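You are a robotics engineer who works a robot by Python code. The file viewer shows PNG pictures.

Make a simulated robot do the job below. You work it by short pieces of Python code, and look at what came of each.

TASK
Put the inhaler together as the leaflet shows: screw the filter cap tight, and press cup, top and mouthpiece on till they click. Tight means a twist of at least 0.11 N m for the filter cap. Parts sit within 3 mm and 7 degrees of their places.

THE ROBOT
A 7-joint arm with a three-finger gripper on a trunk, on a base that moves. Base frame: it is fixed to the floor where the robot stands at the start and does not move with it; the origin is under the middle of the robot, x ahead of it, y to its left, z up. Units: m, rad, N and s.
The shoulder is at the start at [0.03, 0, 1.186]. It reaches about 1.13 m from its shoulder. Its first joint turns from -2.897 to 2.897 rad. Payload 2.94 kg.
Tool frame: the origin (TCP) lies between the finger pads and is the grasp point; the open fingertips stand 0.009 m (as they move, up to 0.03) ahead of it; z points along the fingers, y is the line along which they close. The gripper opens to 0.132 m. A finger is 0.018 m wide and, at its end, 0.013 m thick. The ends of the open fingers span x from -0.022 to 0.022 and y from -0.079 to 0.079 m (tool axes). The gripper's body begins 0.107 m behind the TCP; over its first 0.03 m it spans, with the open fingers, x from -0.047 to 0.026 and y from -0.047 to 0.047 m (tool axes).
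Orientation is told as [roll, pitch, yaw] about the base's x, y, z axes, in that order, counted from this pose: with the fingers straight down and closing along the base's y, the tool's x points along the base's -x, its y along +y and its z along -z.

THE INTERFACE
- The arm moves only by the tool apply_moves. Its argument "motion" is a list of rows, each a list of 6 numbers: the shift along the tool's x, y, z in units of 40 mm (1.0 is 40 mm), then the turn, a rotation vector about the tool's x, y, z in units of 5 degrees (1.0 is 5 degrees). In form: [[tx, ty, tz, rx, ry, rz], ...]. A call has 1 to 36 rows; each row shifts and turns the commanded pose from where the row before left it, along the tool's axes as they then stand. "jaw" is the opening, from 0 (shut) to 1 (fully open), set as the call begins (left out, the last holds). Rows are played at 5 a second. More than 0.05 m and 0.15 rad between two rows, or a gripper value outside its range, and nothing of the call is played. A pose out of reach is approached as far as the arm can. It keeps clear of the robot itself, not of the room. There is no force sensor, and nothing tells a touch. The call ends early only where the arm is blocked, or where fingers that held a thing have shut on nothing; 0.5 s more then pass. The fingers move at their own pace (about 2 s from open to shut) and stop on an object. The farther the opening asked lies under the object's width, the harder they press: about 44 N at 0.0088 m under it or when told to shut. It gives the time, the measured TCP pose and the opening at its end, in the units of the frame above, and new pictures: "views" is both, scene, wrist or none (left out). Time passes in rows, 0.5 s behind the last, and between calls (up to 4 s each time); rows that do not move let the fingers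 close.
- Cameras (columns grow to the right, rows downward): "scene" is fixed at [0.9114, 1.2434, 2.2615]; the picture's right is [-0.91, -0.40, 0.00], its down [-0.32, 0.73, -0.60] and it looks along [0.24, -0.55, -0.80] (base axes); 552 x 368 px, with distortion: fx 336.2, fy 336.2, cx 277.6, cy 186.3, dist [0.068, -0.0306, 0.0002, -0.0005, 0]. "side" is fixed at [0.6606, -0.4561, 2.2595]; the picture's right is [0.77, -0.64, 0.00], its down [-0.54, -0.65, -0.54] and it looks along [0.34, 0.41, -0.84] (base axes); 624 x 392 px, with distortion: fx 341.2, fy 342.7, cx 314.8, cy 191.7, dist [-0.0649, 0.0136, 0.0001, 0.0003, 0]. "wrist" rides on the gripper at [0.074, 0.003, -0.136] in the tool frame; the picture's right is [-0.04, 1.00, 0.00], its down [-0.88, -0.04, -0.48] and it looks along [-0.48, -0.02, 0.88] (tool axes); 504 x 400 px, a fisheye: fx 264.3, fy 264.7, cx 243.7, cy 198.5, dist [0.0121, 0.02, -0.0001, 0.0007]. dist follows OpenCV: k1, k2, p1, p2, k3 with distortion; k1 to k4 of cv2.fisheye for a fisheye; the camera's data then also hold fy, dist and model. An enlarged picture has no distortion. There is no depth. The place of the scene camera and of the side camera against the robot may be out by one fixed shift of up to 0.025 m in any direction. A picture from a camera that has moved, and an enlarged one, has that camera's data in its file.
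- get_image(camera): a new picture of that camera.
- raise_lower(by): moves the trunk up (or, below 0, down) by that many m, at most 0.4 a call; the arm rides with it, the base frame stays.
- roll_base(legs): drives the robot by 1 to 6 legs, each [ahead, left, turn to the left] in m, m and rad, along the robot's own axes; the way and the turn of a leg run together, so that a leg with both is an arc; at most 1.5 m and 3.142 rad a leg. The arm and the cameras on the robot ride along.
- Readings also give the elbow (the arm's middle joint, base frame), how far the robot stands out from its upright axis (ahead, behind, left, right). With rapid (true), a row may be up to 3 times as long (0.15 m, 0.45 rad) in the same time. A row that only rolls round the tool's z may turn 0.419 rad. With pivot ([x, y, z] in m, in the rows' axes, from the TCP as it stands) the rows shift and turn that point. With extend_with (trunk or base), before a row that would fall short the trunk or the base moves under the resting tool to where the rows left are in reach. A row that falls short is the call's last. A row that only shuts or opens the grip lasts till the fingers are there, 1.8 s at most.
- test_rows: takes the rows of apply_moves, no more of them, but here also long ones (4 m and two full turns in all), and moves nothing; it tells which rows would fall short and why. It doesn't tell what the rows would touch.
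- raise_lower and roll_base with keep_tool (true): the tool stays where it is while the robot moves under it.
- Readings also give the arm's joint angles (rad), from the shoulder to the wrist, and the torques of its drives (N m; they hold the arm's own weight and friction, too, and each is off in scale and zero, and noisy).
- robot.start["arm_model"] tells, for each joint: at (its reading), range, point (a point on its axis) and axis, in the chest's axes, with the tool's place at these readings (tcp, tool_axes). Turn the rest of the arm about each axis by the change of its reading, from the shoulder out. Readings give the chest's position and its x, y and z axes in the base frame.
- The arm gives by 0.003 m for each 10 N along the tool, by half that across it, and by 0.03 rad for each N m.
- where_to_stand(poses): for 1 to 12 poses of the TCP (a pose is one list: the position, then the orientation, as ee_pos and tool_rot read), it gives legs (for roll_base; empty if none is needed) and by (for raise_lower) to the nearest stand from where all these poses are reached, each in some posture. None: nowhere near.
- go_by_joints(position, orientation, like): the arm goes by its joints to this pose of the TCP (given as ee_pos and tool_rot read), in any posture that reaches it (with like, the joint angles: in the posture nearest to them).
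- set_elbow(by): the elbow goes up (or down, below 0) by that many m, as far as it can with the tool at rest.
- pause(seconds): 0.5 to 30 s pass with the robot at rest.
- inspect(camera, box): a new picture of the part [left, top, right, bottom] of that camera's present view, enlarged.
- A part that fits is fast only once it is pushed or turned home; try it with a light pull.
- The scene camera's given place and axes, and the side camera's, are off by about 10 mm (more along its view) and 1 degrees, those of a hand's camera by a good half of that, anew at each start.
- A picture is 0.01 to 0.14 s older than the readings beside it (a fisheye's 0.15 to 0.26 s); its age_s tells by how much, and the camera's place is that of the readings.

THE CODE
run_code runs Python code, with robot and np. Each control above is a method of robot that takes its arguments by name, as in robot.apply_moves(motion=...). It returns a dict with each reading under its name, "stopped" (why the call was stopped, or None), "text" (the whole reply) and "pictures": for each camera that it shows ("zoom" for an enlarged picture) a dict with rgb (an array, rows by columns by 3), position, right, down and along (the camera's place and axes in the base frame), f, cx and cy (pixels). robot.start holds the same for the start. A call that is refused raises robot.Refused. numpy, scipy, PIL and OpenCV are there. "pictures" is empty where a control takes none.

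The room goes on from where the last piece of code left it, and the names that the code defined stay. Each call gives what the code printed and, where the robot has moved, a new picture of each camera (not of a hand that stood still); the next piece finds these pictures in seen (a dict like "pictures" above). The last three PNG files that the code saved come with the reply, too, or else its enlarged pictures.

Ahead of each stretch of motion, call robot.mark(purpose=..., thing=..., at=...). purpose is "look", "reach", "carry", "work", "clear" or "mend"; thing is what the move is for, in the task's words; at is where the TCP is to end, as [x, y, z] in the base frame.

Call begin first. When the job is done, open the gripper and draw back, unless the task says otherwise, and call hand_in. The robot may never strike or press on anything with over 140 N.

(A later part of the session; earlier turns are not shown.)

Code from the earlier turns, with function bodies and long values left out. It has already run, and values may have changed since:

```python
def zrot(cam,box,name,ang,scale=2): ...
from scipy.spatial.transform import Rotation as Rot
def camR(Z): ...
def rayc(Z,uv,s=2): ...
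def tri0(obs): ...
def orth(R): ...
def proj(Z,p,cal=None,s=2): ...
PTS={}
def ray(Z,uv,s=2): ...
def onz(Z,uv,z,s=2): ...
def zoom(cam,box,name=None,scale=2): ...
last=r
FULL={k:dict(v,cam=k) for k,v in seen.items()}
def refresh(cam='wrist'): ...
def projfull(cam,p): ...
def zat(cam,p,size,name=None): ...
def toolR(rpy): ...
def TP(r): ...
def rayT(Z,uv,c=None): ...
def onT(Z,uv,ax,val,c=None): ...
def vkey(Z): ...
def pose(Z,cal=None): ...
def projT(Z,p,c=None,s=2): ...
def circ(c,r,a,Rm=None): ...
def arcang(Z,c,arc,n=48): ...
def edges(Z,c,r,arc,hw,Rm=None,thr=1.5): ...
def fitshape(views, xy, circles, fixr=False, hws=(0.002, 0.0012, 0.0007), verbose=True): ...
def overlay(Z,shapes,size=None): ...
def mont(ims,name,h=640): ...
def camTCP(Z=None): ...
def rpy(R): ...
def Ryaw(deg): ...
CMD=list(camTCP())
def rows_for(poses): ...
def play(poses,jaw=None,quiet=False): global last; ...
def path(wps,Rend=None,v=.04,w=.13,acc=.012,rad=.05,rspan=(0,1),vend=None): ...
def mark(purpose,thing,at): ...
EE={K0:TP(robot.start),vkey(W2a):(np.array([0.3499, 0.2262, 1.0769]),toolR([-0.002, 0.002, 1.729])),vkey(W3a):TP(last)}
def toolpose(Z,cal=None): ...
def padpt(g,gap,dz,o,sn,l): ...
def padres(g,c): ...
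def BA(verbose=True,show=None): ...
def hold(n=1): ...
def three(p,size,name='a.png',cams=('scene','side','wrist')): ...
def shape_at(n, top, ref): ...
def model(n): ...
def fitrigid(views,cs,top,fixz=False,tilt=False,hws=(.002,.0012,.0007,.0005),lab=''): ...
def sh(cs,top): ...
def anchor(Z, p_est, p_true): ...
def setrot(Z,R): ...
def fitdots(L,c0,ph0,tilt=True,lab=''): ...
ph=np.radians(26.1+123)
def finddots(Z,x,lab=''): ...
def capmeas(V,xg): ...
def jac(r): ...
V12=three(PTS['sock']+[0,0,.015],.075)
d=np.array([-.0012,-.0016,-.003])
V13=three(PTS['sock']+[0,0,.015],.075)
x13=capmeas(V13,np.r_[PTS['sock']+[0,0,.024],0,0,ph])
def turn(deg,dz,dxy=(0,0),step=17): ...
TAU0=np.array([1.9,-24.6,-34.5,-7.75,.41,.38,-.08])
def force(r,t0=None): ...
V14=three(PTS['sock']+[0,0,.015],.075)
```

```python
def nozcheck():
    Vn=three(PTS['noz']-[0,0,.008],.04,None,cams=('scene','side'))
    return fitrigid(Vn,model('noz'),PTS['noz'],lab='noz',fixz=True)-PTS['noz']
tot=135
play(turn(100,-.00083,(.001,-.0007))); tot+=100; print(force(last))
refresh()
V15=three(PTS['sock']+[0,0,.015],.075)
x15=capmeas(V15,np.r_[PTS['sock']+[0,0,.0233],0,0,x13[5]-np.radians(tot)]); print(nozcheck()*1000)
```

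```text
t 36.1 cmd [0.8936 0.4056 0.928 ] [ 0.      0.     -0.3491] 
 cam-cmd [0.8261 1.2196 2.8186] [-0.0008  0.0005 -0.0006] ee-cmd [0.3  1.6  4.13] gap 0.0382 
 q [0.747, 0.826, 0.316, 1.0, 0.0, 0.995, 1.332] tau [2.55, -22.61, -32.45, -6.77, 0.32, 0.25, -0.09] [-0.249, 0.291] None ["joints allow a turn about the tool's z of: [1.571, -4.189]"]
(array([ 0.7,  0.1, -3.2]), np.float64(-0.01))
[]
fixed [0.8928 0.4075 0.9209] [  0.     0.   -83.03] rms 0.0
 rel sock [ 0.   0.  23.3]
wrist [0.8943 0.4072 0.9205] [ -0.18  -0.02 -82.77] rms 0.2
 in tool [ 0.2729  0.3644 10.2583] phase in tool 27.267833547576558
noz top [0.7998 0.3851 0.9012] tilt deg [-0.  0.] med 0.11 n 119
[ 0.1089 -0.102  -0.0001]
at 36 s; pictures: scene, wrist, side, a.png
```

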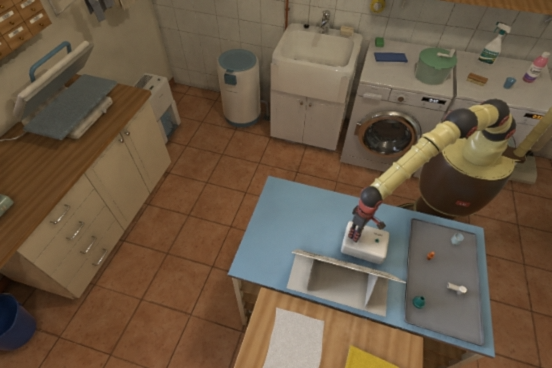

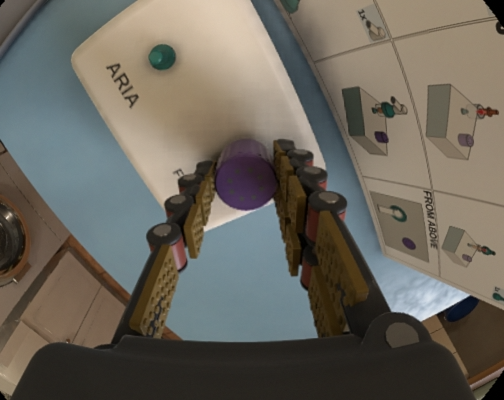

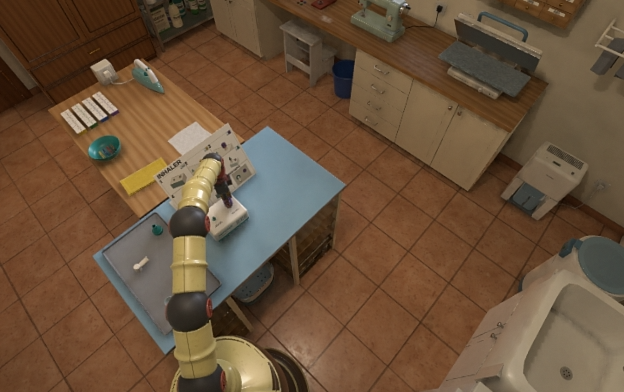

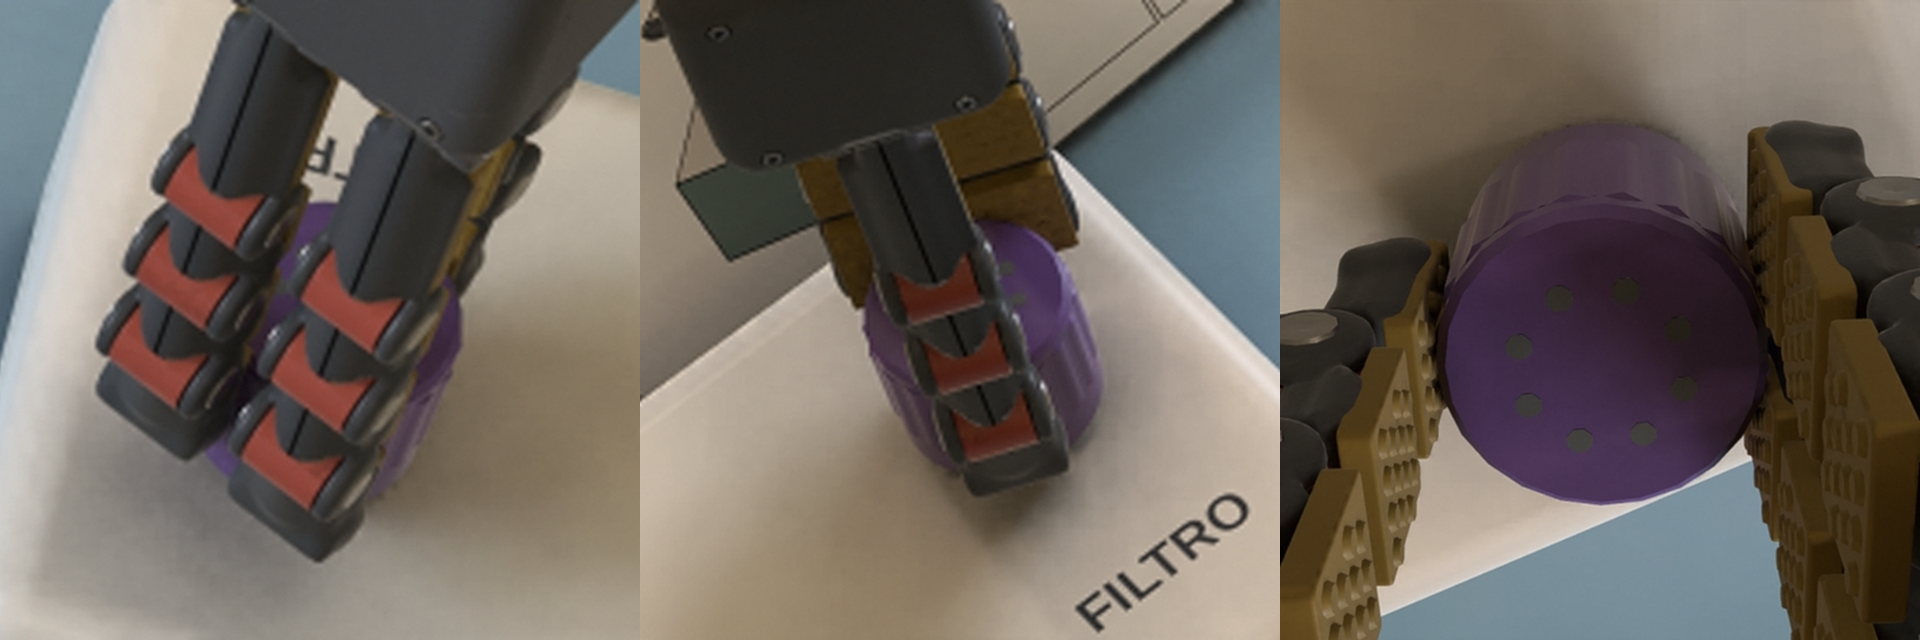

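```python
import io,contextlib
def state():
    refresh()
    with contextlib.redirect_stdout(io.StringIO()):
        Z=zat('wrist',PTS['sock']+[0,0,.018],.065); xg=np.r_[PTS['sock']+[0,0,.0253-tot/360*.003],0,0,x13[5]-np.radians(tot)]
        U=finddots(Z,xg); p,R=toolpose(Z)
        D=np.array([onz(Z,u,xg[2]) for u in U]); D-=D.mean(0); xg[5]=np.angle(np.exp(8j*np.arctan2(D[:,1],D[:,0])).sum())/8
        xw=fitdots([(Z,U,U.mean(0))],xg[:3],xg[5])
        dn=nozcheck()*1000
    s=dict(tot=tot,F=force(last),ph=round((np.degrees(xw[5]-rpy(R)[2]))%45,2),intool=(R.T@(xw[:3]-p)*1000).round(1),dn=dn[:2].round(2),nd=len(U),q7=last['joint angles'][6],gap=last['finger_gap']); print(s); return s
for k in range(4):
    play(turn(22,-.00018,step=22),quiet=True); tot+=22; s=state()
    if s['F'][1]>.12 or abs(s['ph']-27.3)>1.5 or np.linalg.norm(s['dn'])>.8: break
V16=three(PTS['sock']+[0,0,.015],.075)
```

```text
{'tot': 257, 'F': (array([ 1.4, -0.2, -3.6]), np.float64(-0.07)), 'ph': np.float64(27.4), 'intool': array([ 0.3,  0.3, 10.1]), 'dn': array([ 0.11, -0.11]), 'nd': 8, 'q7': 1.716, 'gap': 0.0382}
{'tot': 279, 'F': (array([ 1.3,  0.1, -2.6]), np.float64(-0.03)), 'ph': np.float64(27.34), 'intool': array([ 0.3,  0.3, 10.1]), 'dn': array([ 0.09, -0.12]), 'nd': 8, 'q7': 2.103, 'gap': 0.0382}
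{'tot': 301, 'F': (array([ 1.4, -0.1, -3. ]), np.float64(0.06)), 'ph': np.float64(27.39), 'intool': array([ 0.3,  0.3, 10. ]), 'dn': array([ 0.08, -0.11]), 'nd': 8, 'q7': 2.48, 'gap': 0.0382}
{'tot': 323, 'F': (array([ 2.7, -1.8, -3. ]), np.float64(0.07)), 'ph': np.float64(27.39), 'intool': array([ 0.3,  0.3, 10. ]), 'dn': array([ 0.1 , -0.11]), 'nd': 8, 'q7': 2.862, 'gap': 0.0382}
at 38 s; pictures: scene, wrist, side, a.png
```

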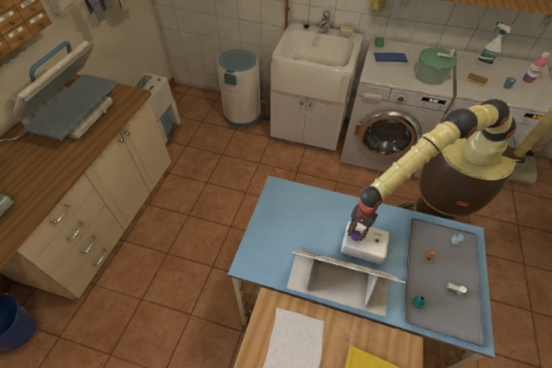

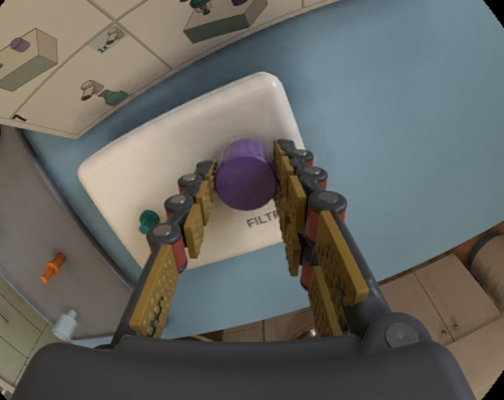

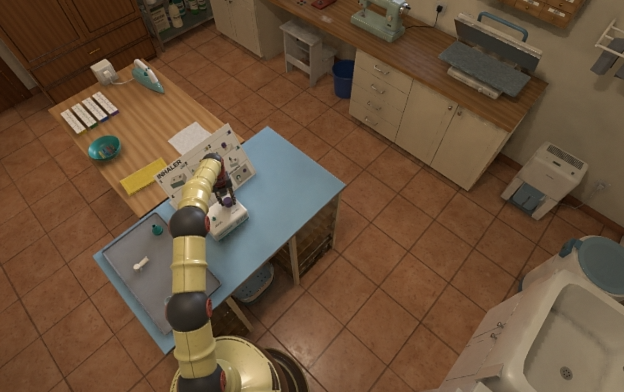

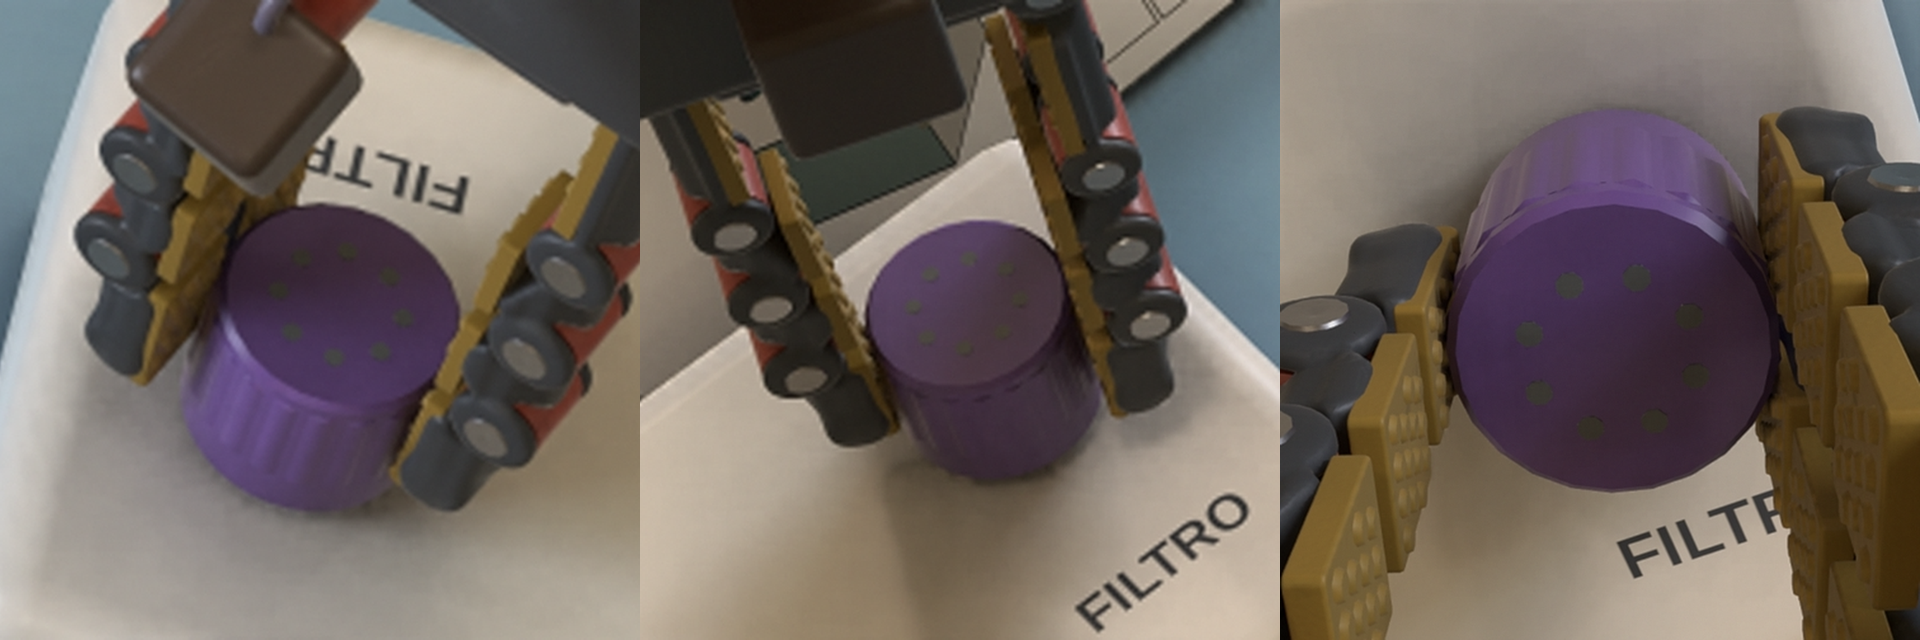

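```python
x16=capmeas(V16,np.r_[PTS['sock']+[0,0,.0226],0,0,x13[5]-np.radians(tot)])
play(hold(),jaw=.052,quiet=True)
play(turn(-300,.0022,(-.0003,.0003),step=23),quiet=True)
play(hold(),jaw=.0355)
s=state()
```

```text
[8, 8]
fixed [0.8931 0.4078 0.9202] [  -0.     -0.   -170.16] rms 0.83
 rel sock [ 0.3008  0.2151 22.6022]
wrist [0.8942 0.4069 0.9203] [   0.13    0.   -170.71] rms 0.08
 in tool [0.3932 0.3536 9.752 ] phase in tool 27.350732952454656
t 43.8 cmd [0.8933 0.4059 0.9295] [ 0.      0.     -2.9322] 
 cam-cmd [0.6168 1.7707 0.2683] [-0.0001 -0.0039 -0.0006] ee-cmd [-0.4   1.7   1.15] gap 0.038 
 q [0.747, 0.819, 0.326, 0.997, -0.002, 0.99, -2.367] tau [3.18, -23.8, -32.95, -6.18, -0.21, 0.6, -0.13] [-0.249, 0.291] None ["joints allow a turn about the tool's z of: [5.236, -0.524]"]
{'tot': 323, 'F': (array([ 1.5, -2.2, -1.7]), np.float64(-0.05)), 'ph': np.float64(42.21), 'intool': array([ 0.3,  0.4, 10.1]), 'dn': array([ 0.1 , -0.11]), 'nd': 8, 'q7': -2.367, 'gap': 0.038}
at 44 s; pictures: scene, wrist, side, 176_zoom.png, 177_zoom.png, 178_zoom.png
```

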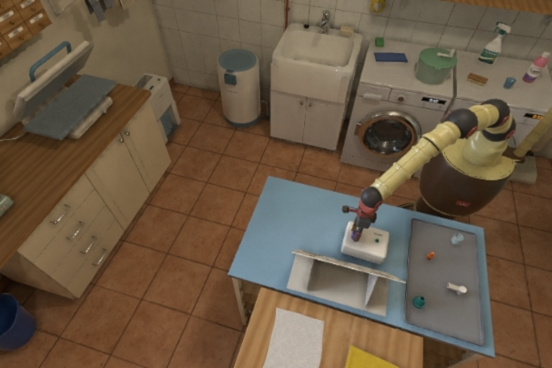

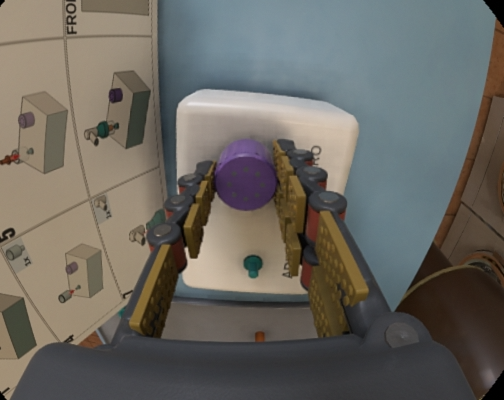

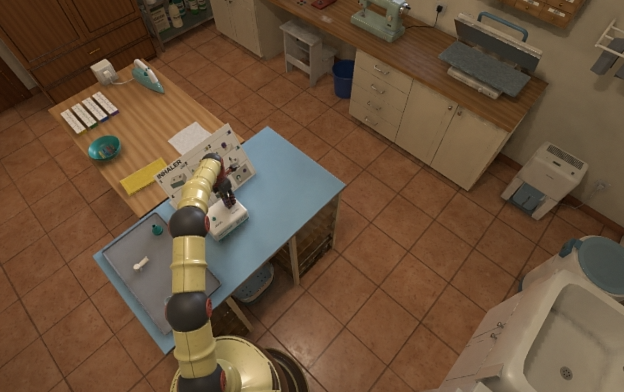

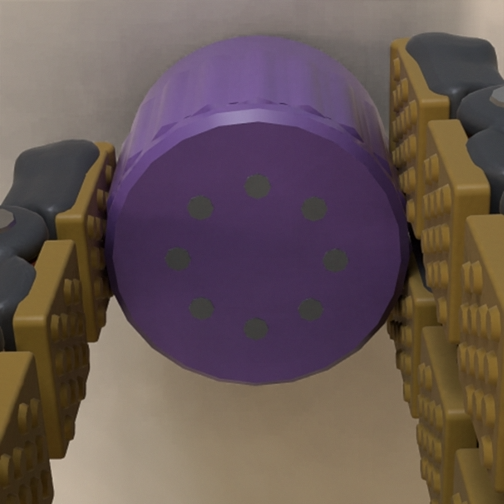

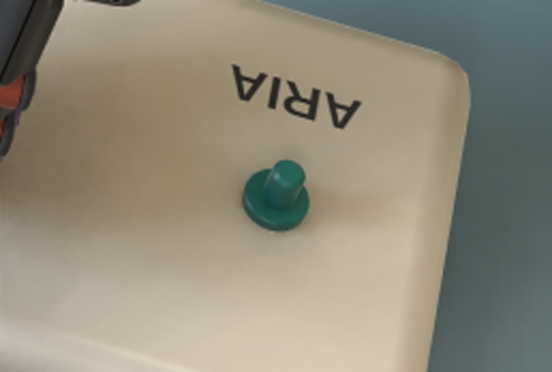

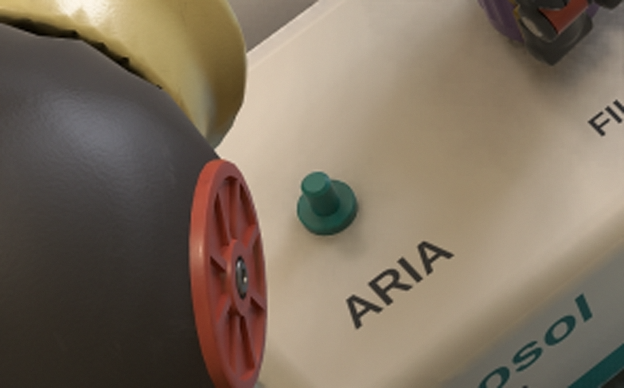

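```python
ph1=s['ph']
for k in range(14):
    play(turn(20,-.00017-(.001 if k<2 else 0),(-.0003,.0003) if k==0 else (0,0),step=22),quiet=True); tot+=20; s=state()
    if s['F'][1]>.14 or abs((s['ph']-ph1+22.5)%45-22.5)>1.5 or np.linalg.norm(s['dn'])>.8: break
V17=three((PTS['sock']+PTS['noz'])/2,.2)
```

```text
{'tot': 343, 'F': (array([ 0.8, -3.4, -0.5]), np.float64(0.0)), 'ph': np.float64(42.24), 'intool': array([ 0.3,  0.3, 10.1]), 'dn': array([ 0.1 , -0.12]), 'nd': 8, 'q7': -2.021, 'gap': 0.038}
{'tot': 363, 'F': (array([-0.3, -1.6, -1.7]), np.float64(-0.02)), 'ph': np.float64(42.23), 'intool': array([ 0.3,  0.3, 10.1]), 'dn': array([ 0.09, -0.12]), 'nd': 8, 'q7': -1.67, 'gap': 0.038}
{'tot': 383, 'F': (array([-1.4, -1. , -2.8]), np.float64(-0.03)), 'ph': np.float64(42.27), 'intool': array([ 0.2,  0.3, 10.3]), 'dn': array([ 0.09, -0.12]), 'nd': 8, 'q7': -1.314, 'gap': 0.038}
{'tot': 403, 'F': (array([-1.5, -0.4, -3.3]), np.float64(0.1)), 'ph': np.float64(42.3), 'intool': array([ 0.1,  0.2, 10.1]), 'dn': array([ 0.09, -0.12]), 'nd': 8, 'q7': -0.972, 'gap': 0.038}
{'tot': 423, 'F': (array([-3.3,  1.2, -2.8]), np.float64(0.07)), 'ph': np.float64(42.3), 'intool': array([ 0.2,  0.3, 10. ]), 'dn': array([ 0.1 , -0.11]), 'nd': 8, 'q7': -0.62, 'gap': 0.038}
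{'tot': 443, 'F': (array([-3.4,  2. , -2.2]), np.float64(0.02)), 'ph': np.float64(42.46), 'intool': array([0.3, 0.3, 9.7]), 'dn': array([ 0.09, -0.1 ]), 'nd': 8, 'q7': -0.271, 'gap': 0.038}
{'tot': 463, 'F': (array([-2.7,  0.8, -3.2]), np.float64(-0.02)), 'ph': np.float64(42.45), 'intool': array([0.2, 0.3, 9.9]), 'dn': array([ 0.1, -0.1]), 'nd': 8, 'q7': 0.075, 'gap': 0.038}
{'tot': 483, 'F': (array([-3.3,  2.6, -2.8]), np.float64(0.04)), 'ph': np.float64(42.5), 'intool': array([0.2, 0.4, 9.6]), 'dn': array([ 0.09, -0.11]), 'nd': 8, 'q7': 0.424, 'gap': 0.038}
{'tot': 503, 'F': (array([-3.3,  1.8, -1.3]), np.float64(-0.04)), 'ph': np.float64(42.61), 'intool': array([0.1, 0.3, 9.6]), 'dn': array([ 0.09, -0.11]), 'nd': 8, 'q7': 0.77, 'gap': 0.038}
{'tot': 523, 'F': (array([-3.4,  1.7, -1.8]), np.float64(0.04)), 'ph': np.float64(42.76), 'intool': array([0.2, 0.3, 9.4]), 'dn': array([ 0.09, -0.1 ]), 'nd': 8, 'q7': 1.119, 'gap': 0.038}
{'tot': 543, 'F': (array([-3.6,  1.5, -1.8]), np.float64(-0.04)), 'ph': np.float64(42.95), 'intool': array([0.1, 0.3, 9.6]), 'dn': array([ 0.1, -0.1]), 'nd': 8, 'q7': 1.475, 'gap': 0.038}
{'tot': 563, 'F': (array([-2.3, -0.1, -2.2]), np.float64(0.0)), 'ph': np.float64(43.12), 'intool': array([-0. ,  0.4,  9.4]), 'dn': array([ 0.09, -0.11]), 'nd': 8, 'q7': 1.82, 'gap': 0.038}
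{'tot': 583, 'F': (array([-1.7, -1.3, -1.5]), np.float64(0.01)), 'ph': np.float64(43.19), 'intool': array([0. , 0.4, 9.2]), 'dn': array([ 0.07, -0.11]), 'nd': 8, 'q7': 2.168, 'gap': 0.038}
{'tot': 603, 'F': (array([-2.1, -1.4, -2. ]), np.float64(0.01)), 'ph': np.float64(43.14), 'intool': array([-0.1,  0.4,  9.5]), 'dn': array([ 0.08, -0.11]), 'nd': 8, 'q7': 2.515, 'gap': 0.038}
at 53 s; pictures: scene, wrist, side, a.png
```

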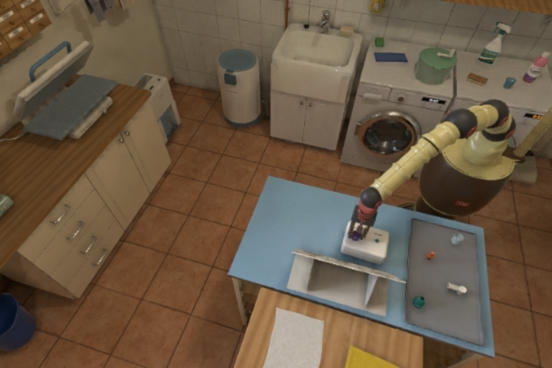

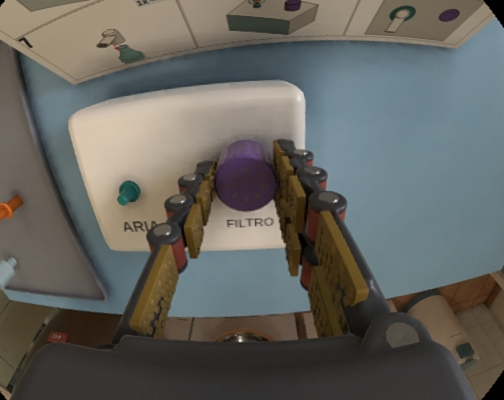

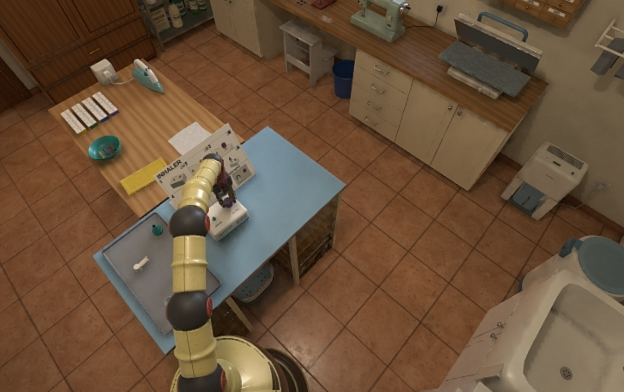

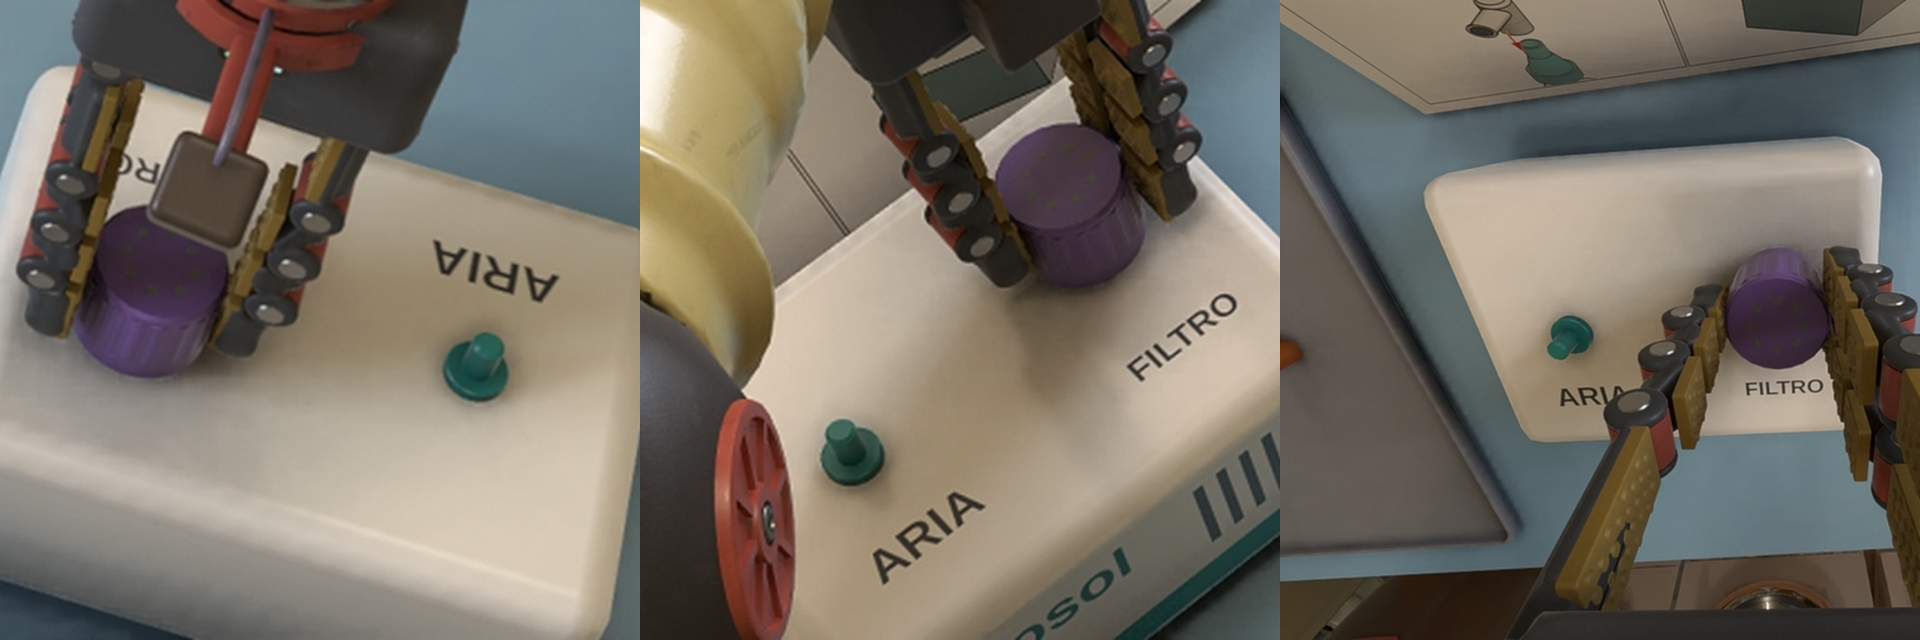

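```python
V17=three(PTS['sock']+[0,0,.012],.075)
x17=capmeas(V17,np.r_[PTS['sock']+[0,0,.0203],0,0,x13[5]-np.radians(tot-2)])
print(last['text'])
```

```text
[7, 8]
fixed [0.8931 0.4078 0.9179] [  -0.     -0.   -449.35] rms 0.74
 rel sock [ 0.2128  0.2176 20.3145]
wrist [0.8951 0.4075 0.917 ] [   0.15   -0.27 -449.77] rms 0.13
 in tool [-0.0734  0.3445  9.4959] phase in tool 43.143389440240526
time_s: 53.2
ee_pos: [0.8936, 0.4077, 0.928]
tool_rot: [-0.002, -0.004, -1.535]
finger_gap: 0.038
joint angles: [0.747, 0.833, 0.307, 1.009, 0.002, 0.988, 2.515]
joint torques: [1.35, -23.12, -32.25, -5.64, 0.65, 0.96, -0.07]
elbow: [0.6842, 0.0936, 1.3912]
joints allow a turn about the tool's z of: [0.349, -5.411]
trunk travel left (down, up): [-0.249, 0.291]
robot x, y, heading: [0.4739, -0.2543, 1.728]
stands out: [0.686, 0.276, 0.274, 0.58]
chest position: [0.4789, -0.2491, 1.1854]
chest axes: [[-0.1568, 0.9876, -0.0053], [-0.9876, -0.1568, 0.0037], [0.0029, 0.0058, 1.0]]
at 53 s; pictures: a.png
```

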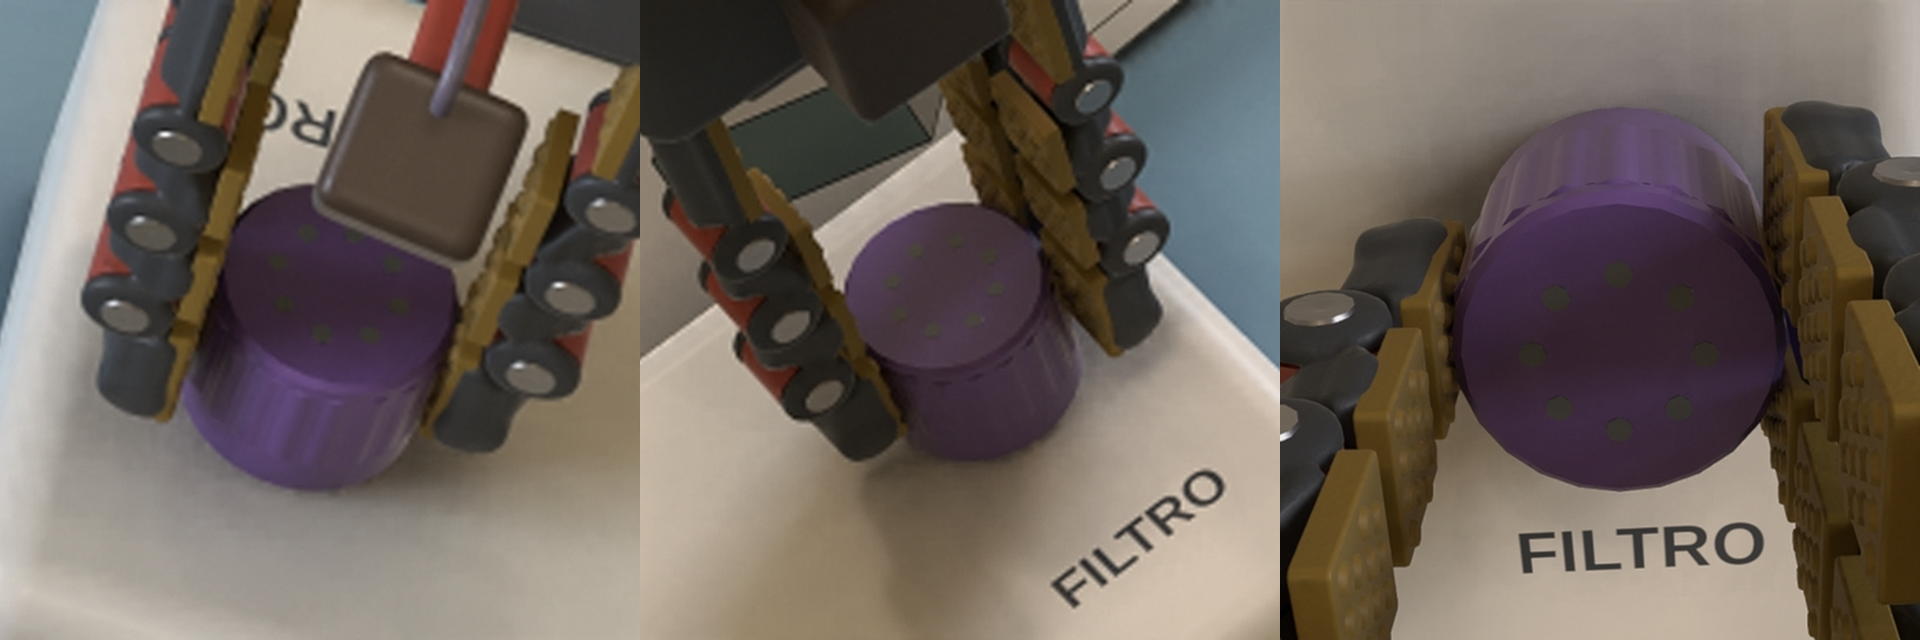

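```python
ph1=s['ph']
def resist(s): return s['F'][1]>.16 or abs((s['ph']-ph1+22.5)%45-22.5)>1.5 or np.linalg.norm(s['dn'])>.8
play(turn(19,-.00017,step=22),quiet=True); tot+=19; s=state()
if not resist(s):
    play(hold(),jaw=.052,quiet=True)
    play(turn(-270,.0015,(.0005,-.0002),step=23),quiet=True)
    play(hold(),jaw=.0355,quiet=True)
    s=state(); ph1=s['ph']
    for k in range(9):
        play(turn(18,-.00015-(.001 if k<2 else 0),step=22),quiet=True); tot+=18; s=state()
        if resist(s): break
V18=three((PTS['sock']+PTS['noz'])/2,.2)
```

```text
{'tot': 622, 'F': (array([-1. , -3. , -2.2]), np.float64(0.06)), 'ph': np.float64(43.12), 'intool': array([-0.1,  0.3,  9.6]), 'dn': array([ 0.1 , -0.11]), 'nd': 8, 'q7': 2.845, 'gap': 0.038}
{'tot': 622, 'F': (array([-0.5, -2. , -2.3]), np.float64(-0.05)), 'ph': np.float64(42.77), 'intool': array([ 0. ,  0.4, 11. ]), 'dn': array([ 0.08, -0.1 ]), 'nd': 8, 'q7': -1.873, 'gap': 0.0379}
{'tot': 640, 'F': (array([ 0.1, -2.7, -1.8]), np.float64(0.06)), 'ph': np.float64(42.69), 'intool': array([-0.1,  0.3, 11.2]), 'dn': array([ 0.08, -0.11]), 'nd': 8, 'q7': -1.557, 'gap': 0.0379}
{'tot': 658, 'F': (array([-0.4, -0.6, -3.5]), np.float64(-0.07)), 'ph': np.float64(42.77), 'intool': array([-0.1,  0.3, 11.1]), 'dn': array([ 0.08, -0.12]), 'nd': 8, 'q7': -1.239, 'gap': 0.0379}
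{'tot': 676, 'F': (array([ 0. , -0.1, -4.4]), np.float64(0.04)), 'ph': np.float64(42.81), 'intool': array([-0.1,  0.3, 10.9]), 'dn': array([ 0.09, -0.11]), 'nd': 8, 'q7': -0.93, 'gap': 0.0379}
{'tot': 694, 'F': (array([-0.6, -0.1, -4.1]), np.float64(0.06)), 'ph': np.float64(42.86), 'intool': array([-0.1,  0.3, 11. ]), 'dn': array([ 0.09, -0.1 ]), 'nd': 8, 'q7': -0.613, 'gap': 0.0379}
{'tot': 712, 'F': (array([ 0. , -0.1, -3.5]), np.float64(0.06)), 'ph': np.float64(0.21), 'intool': array([-0.1,  0.3, 10.6]), 'dn': array([ 0.09, -0.1 ]), 'nd': 8, 'q7': -0.295, 'gap': 0.0379}
at 62 s; pictures: scene, wrist, side, a.png
```

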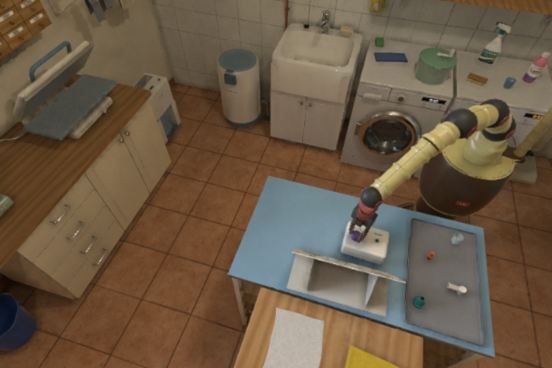

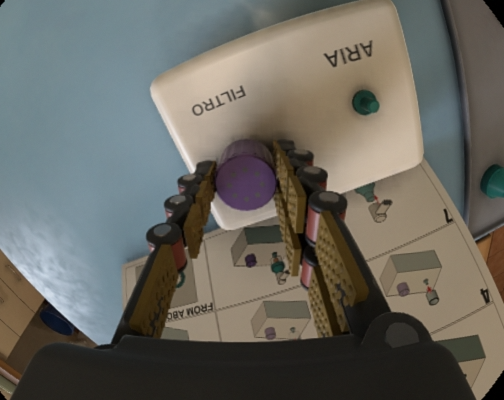

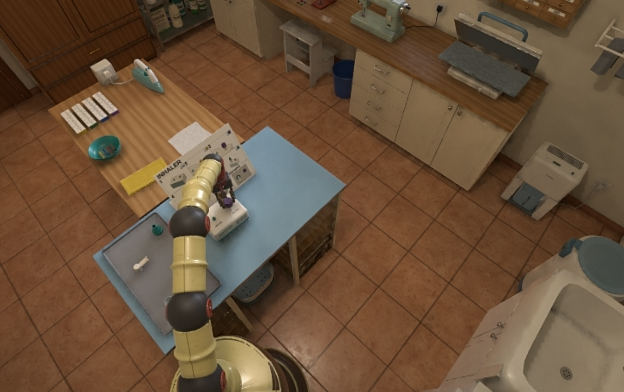

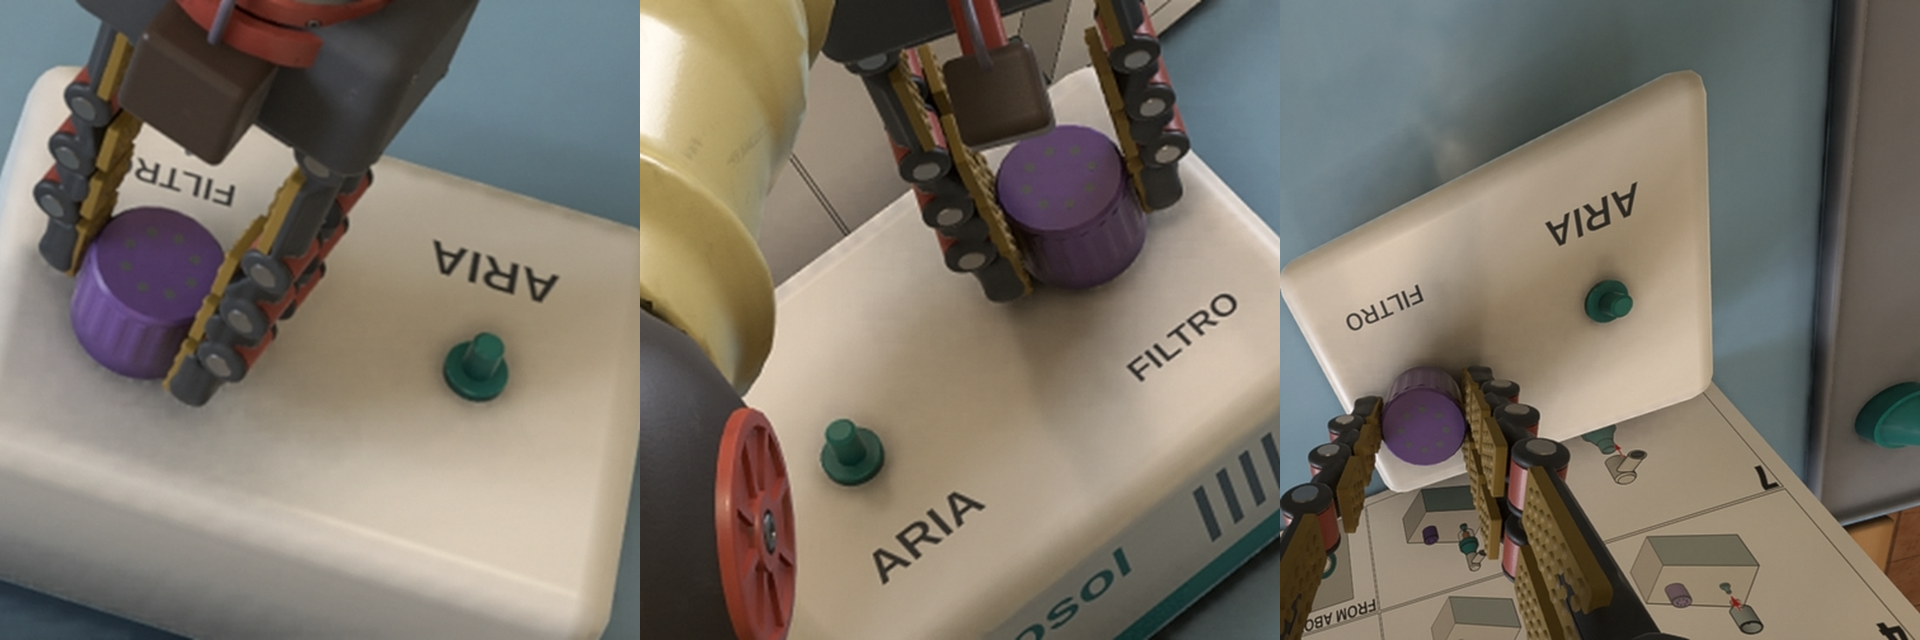

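```python
play(hold(),jaw=.0295,quiet=True); s=state(); ph1=s['ph']
for k in range(4):
    play(turn(7,-.00005,step=22),quiet=True); tot+=7; s=state()
    if s['F'][1]>.25 or abs((s['ph']-ph1+22.5)%45-22.5)>3 or np.linalg.norm(s['dn'])>.8: break
V18=three((PTS['sock']+PTS['noz'])/2,.2)
```

```text
{'tot': 712, 'F': (array([-0.4, -0.5, -3. ]), np.float64(-0.12)), 'ph': np.float64(1.86), 'intool': array([-0.2,  0.3, 10.4]), 'dn': array([ 0.08, -0.11]), 'nd': 8, 'q7': -0.297, 'gap': 0.0377}
{'tot': 719, 'F': (array([-3.1,  1.4, -2.2]), np.float64(0.06)), 'ph': np.float64(1.8), 'intool': array([-0.2,  0.3, 10.3]), 'dn': array([ 0.09, -0.1 ]), 'nd': 8, 'q7': -0.178, 'gap': 0.0377}
{'tot': 726, 'F': (array([-2.7,  0.2, -2.7]), np.float64(0.09)), 'ph': np.float64(1.87), 'intool': array([-0.3,  0.3, 10.4]), 'dn': array([ 0.09, -0.1 ]), 'nd': 8, 'q7': -0.056, 'gap': 0.0377}
{'tot': 733, 'F': (array([-0.1,  2.1, -2.6]), np.float64(0.36)), 'ph': np.float64(6.14), 'intool': array([-1.1,  0.3, 10.5]), 'dn': array([ 0.1 , -0.11]), 'nd': 8, 'q7': 0.061, 'gap': 0.0377}
at 64 s; pictures: scene, wrist, side, a.png
```

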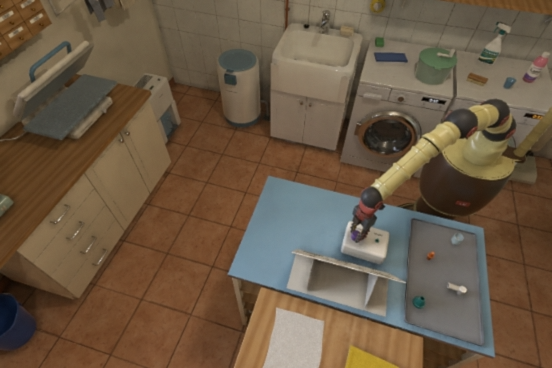

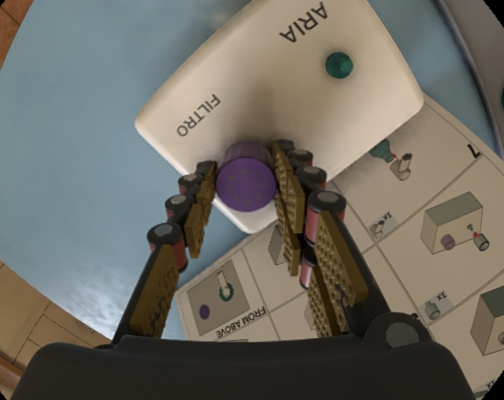

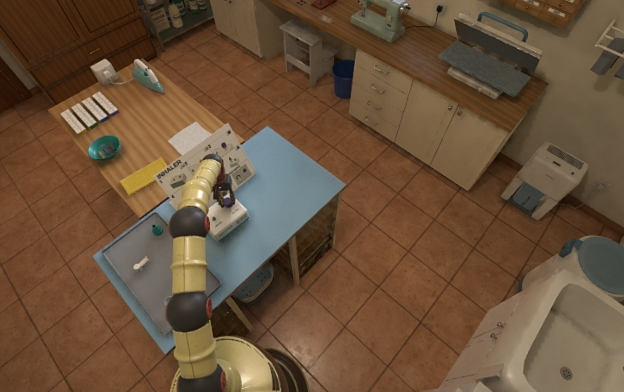

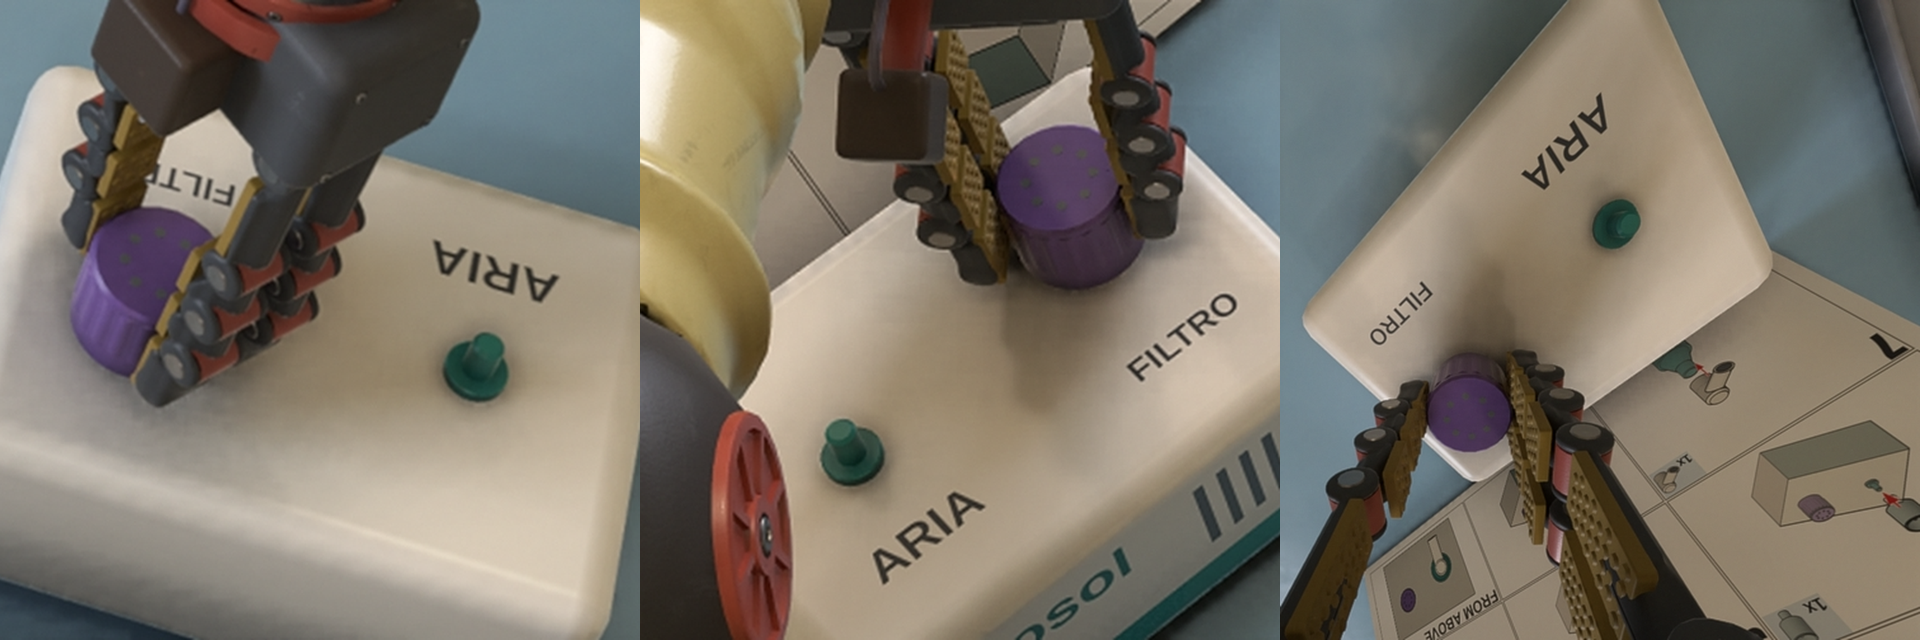

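```python
mark('clear','filter cap',CMD[0]+[0,0,.05])
play(hold(),jaw=.056,quiet=True)
rim=PTS['cupnoz']+[0,0,.010]
tgt=rim+[0,0,.040]
ps=path([CMD[0]+[0,0,.07],np.r_[tgt[:2],.97],tgt],Ryaw(88),v=.045,rad=.035,rspan=(.1,.95))
print(len(ps),robot.test_rows(motion=rows_for(ps))['text'])
mark('reach','cup',rim-[0,0,.002])
play(ps,jaw=.064)
refresh(); EE[vkey(FULL['wrist'])]=TP(last)
V19=three(PTS['sock']+[0,0,.005],.065,'a.png',cams=('scene','side'))
x19=capmeas(V19,np.r_[PTS['sock']+[0,0,.0193],0,0,x13[5]-np.radians(tot-10)])
V20=three(rim-[0,0,.02],.08,None)
mont([overlay(Z,[sh(model('cupnoz'),PTS['cupnoz'])]) for Z in V20],'b.png')
```

```text
17 every row is in reach
t 69.6 cmd [0.4635 0.1929 0.9007] [0.     0.     1.5359] 
 cam-cmd [ 1.5983 -0.5877  1.8087] [0.0026 0.0025 0.0037] ee-cmd [2.4379 1.6892 3.1297] gap 0.0636 
 q [0.147, 0.08, 0.724, 1.916, 0.005, 0.415, 0.037] tau [2.08, -11.42, -24.48, -3.87, 0.43, 0.35, -0.12] [-0.249, 0.291] None ["joints allow a turn about the tool's z of: [2.967, -2.967]"]
[8, 8]
fixed [0.8931 0.4078 0.9169] [  -0.     -0.   -568.46] rms 0.67
 rel sock [ 0.2403  0.2404 19.2873]
at 70 s; pictures: scene, wrist, side, a.png, b.png
```

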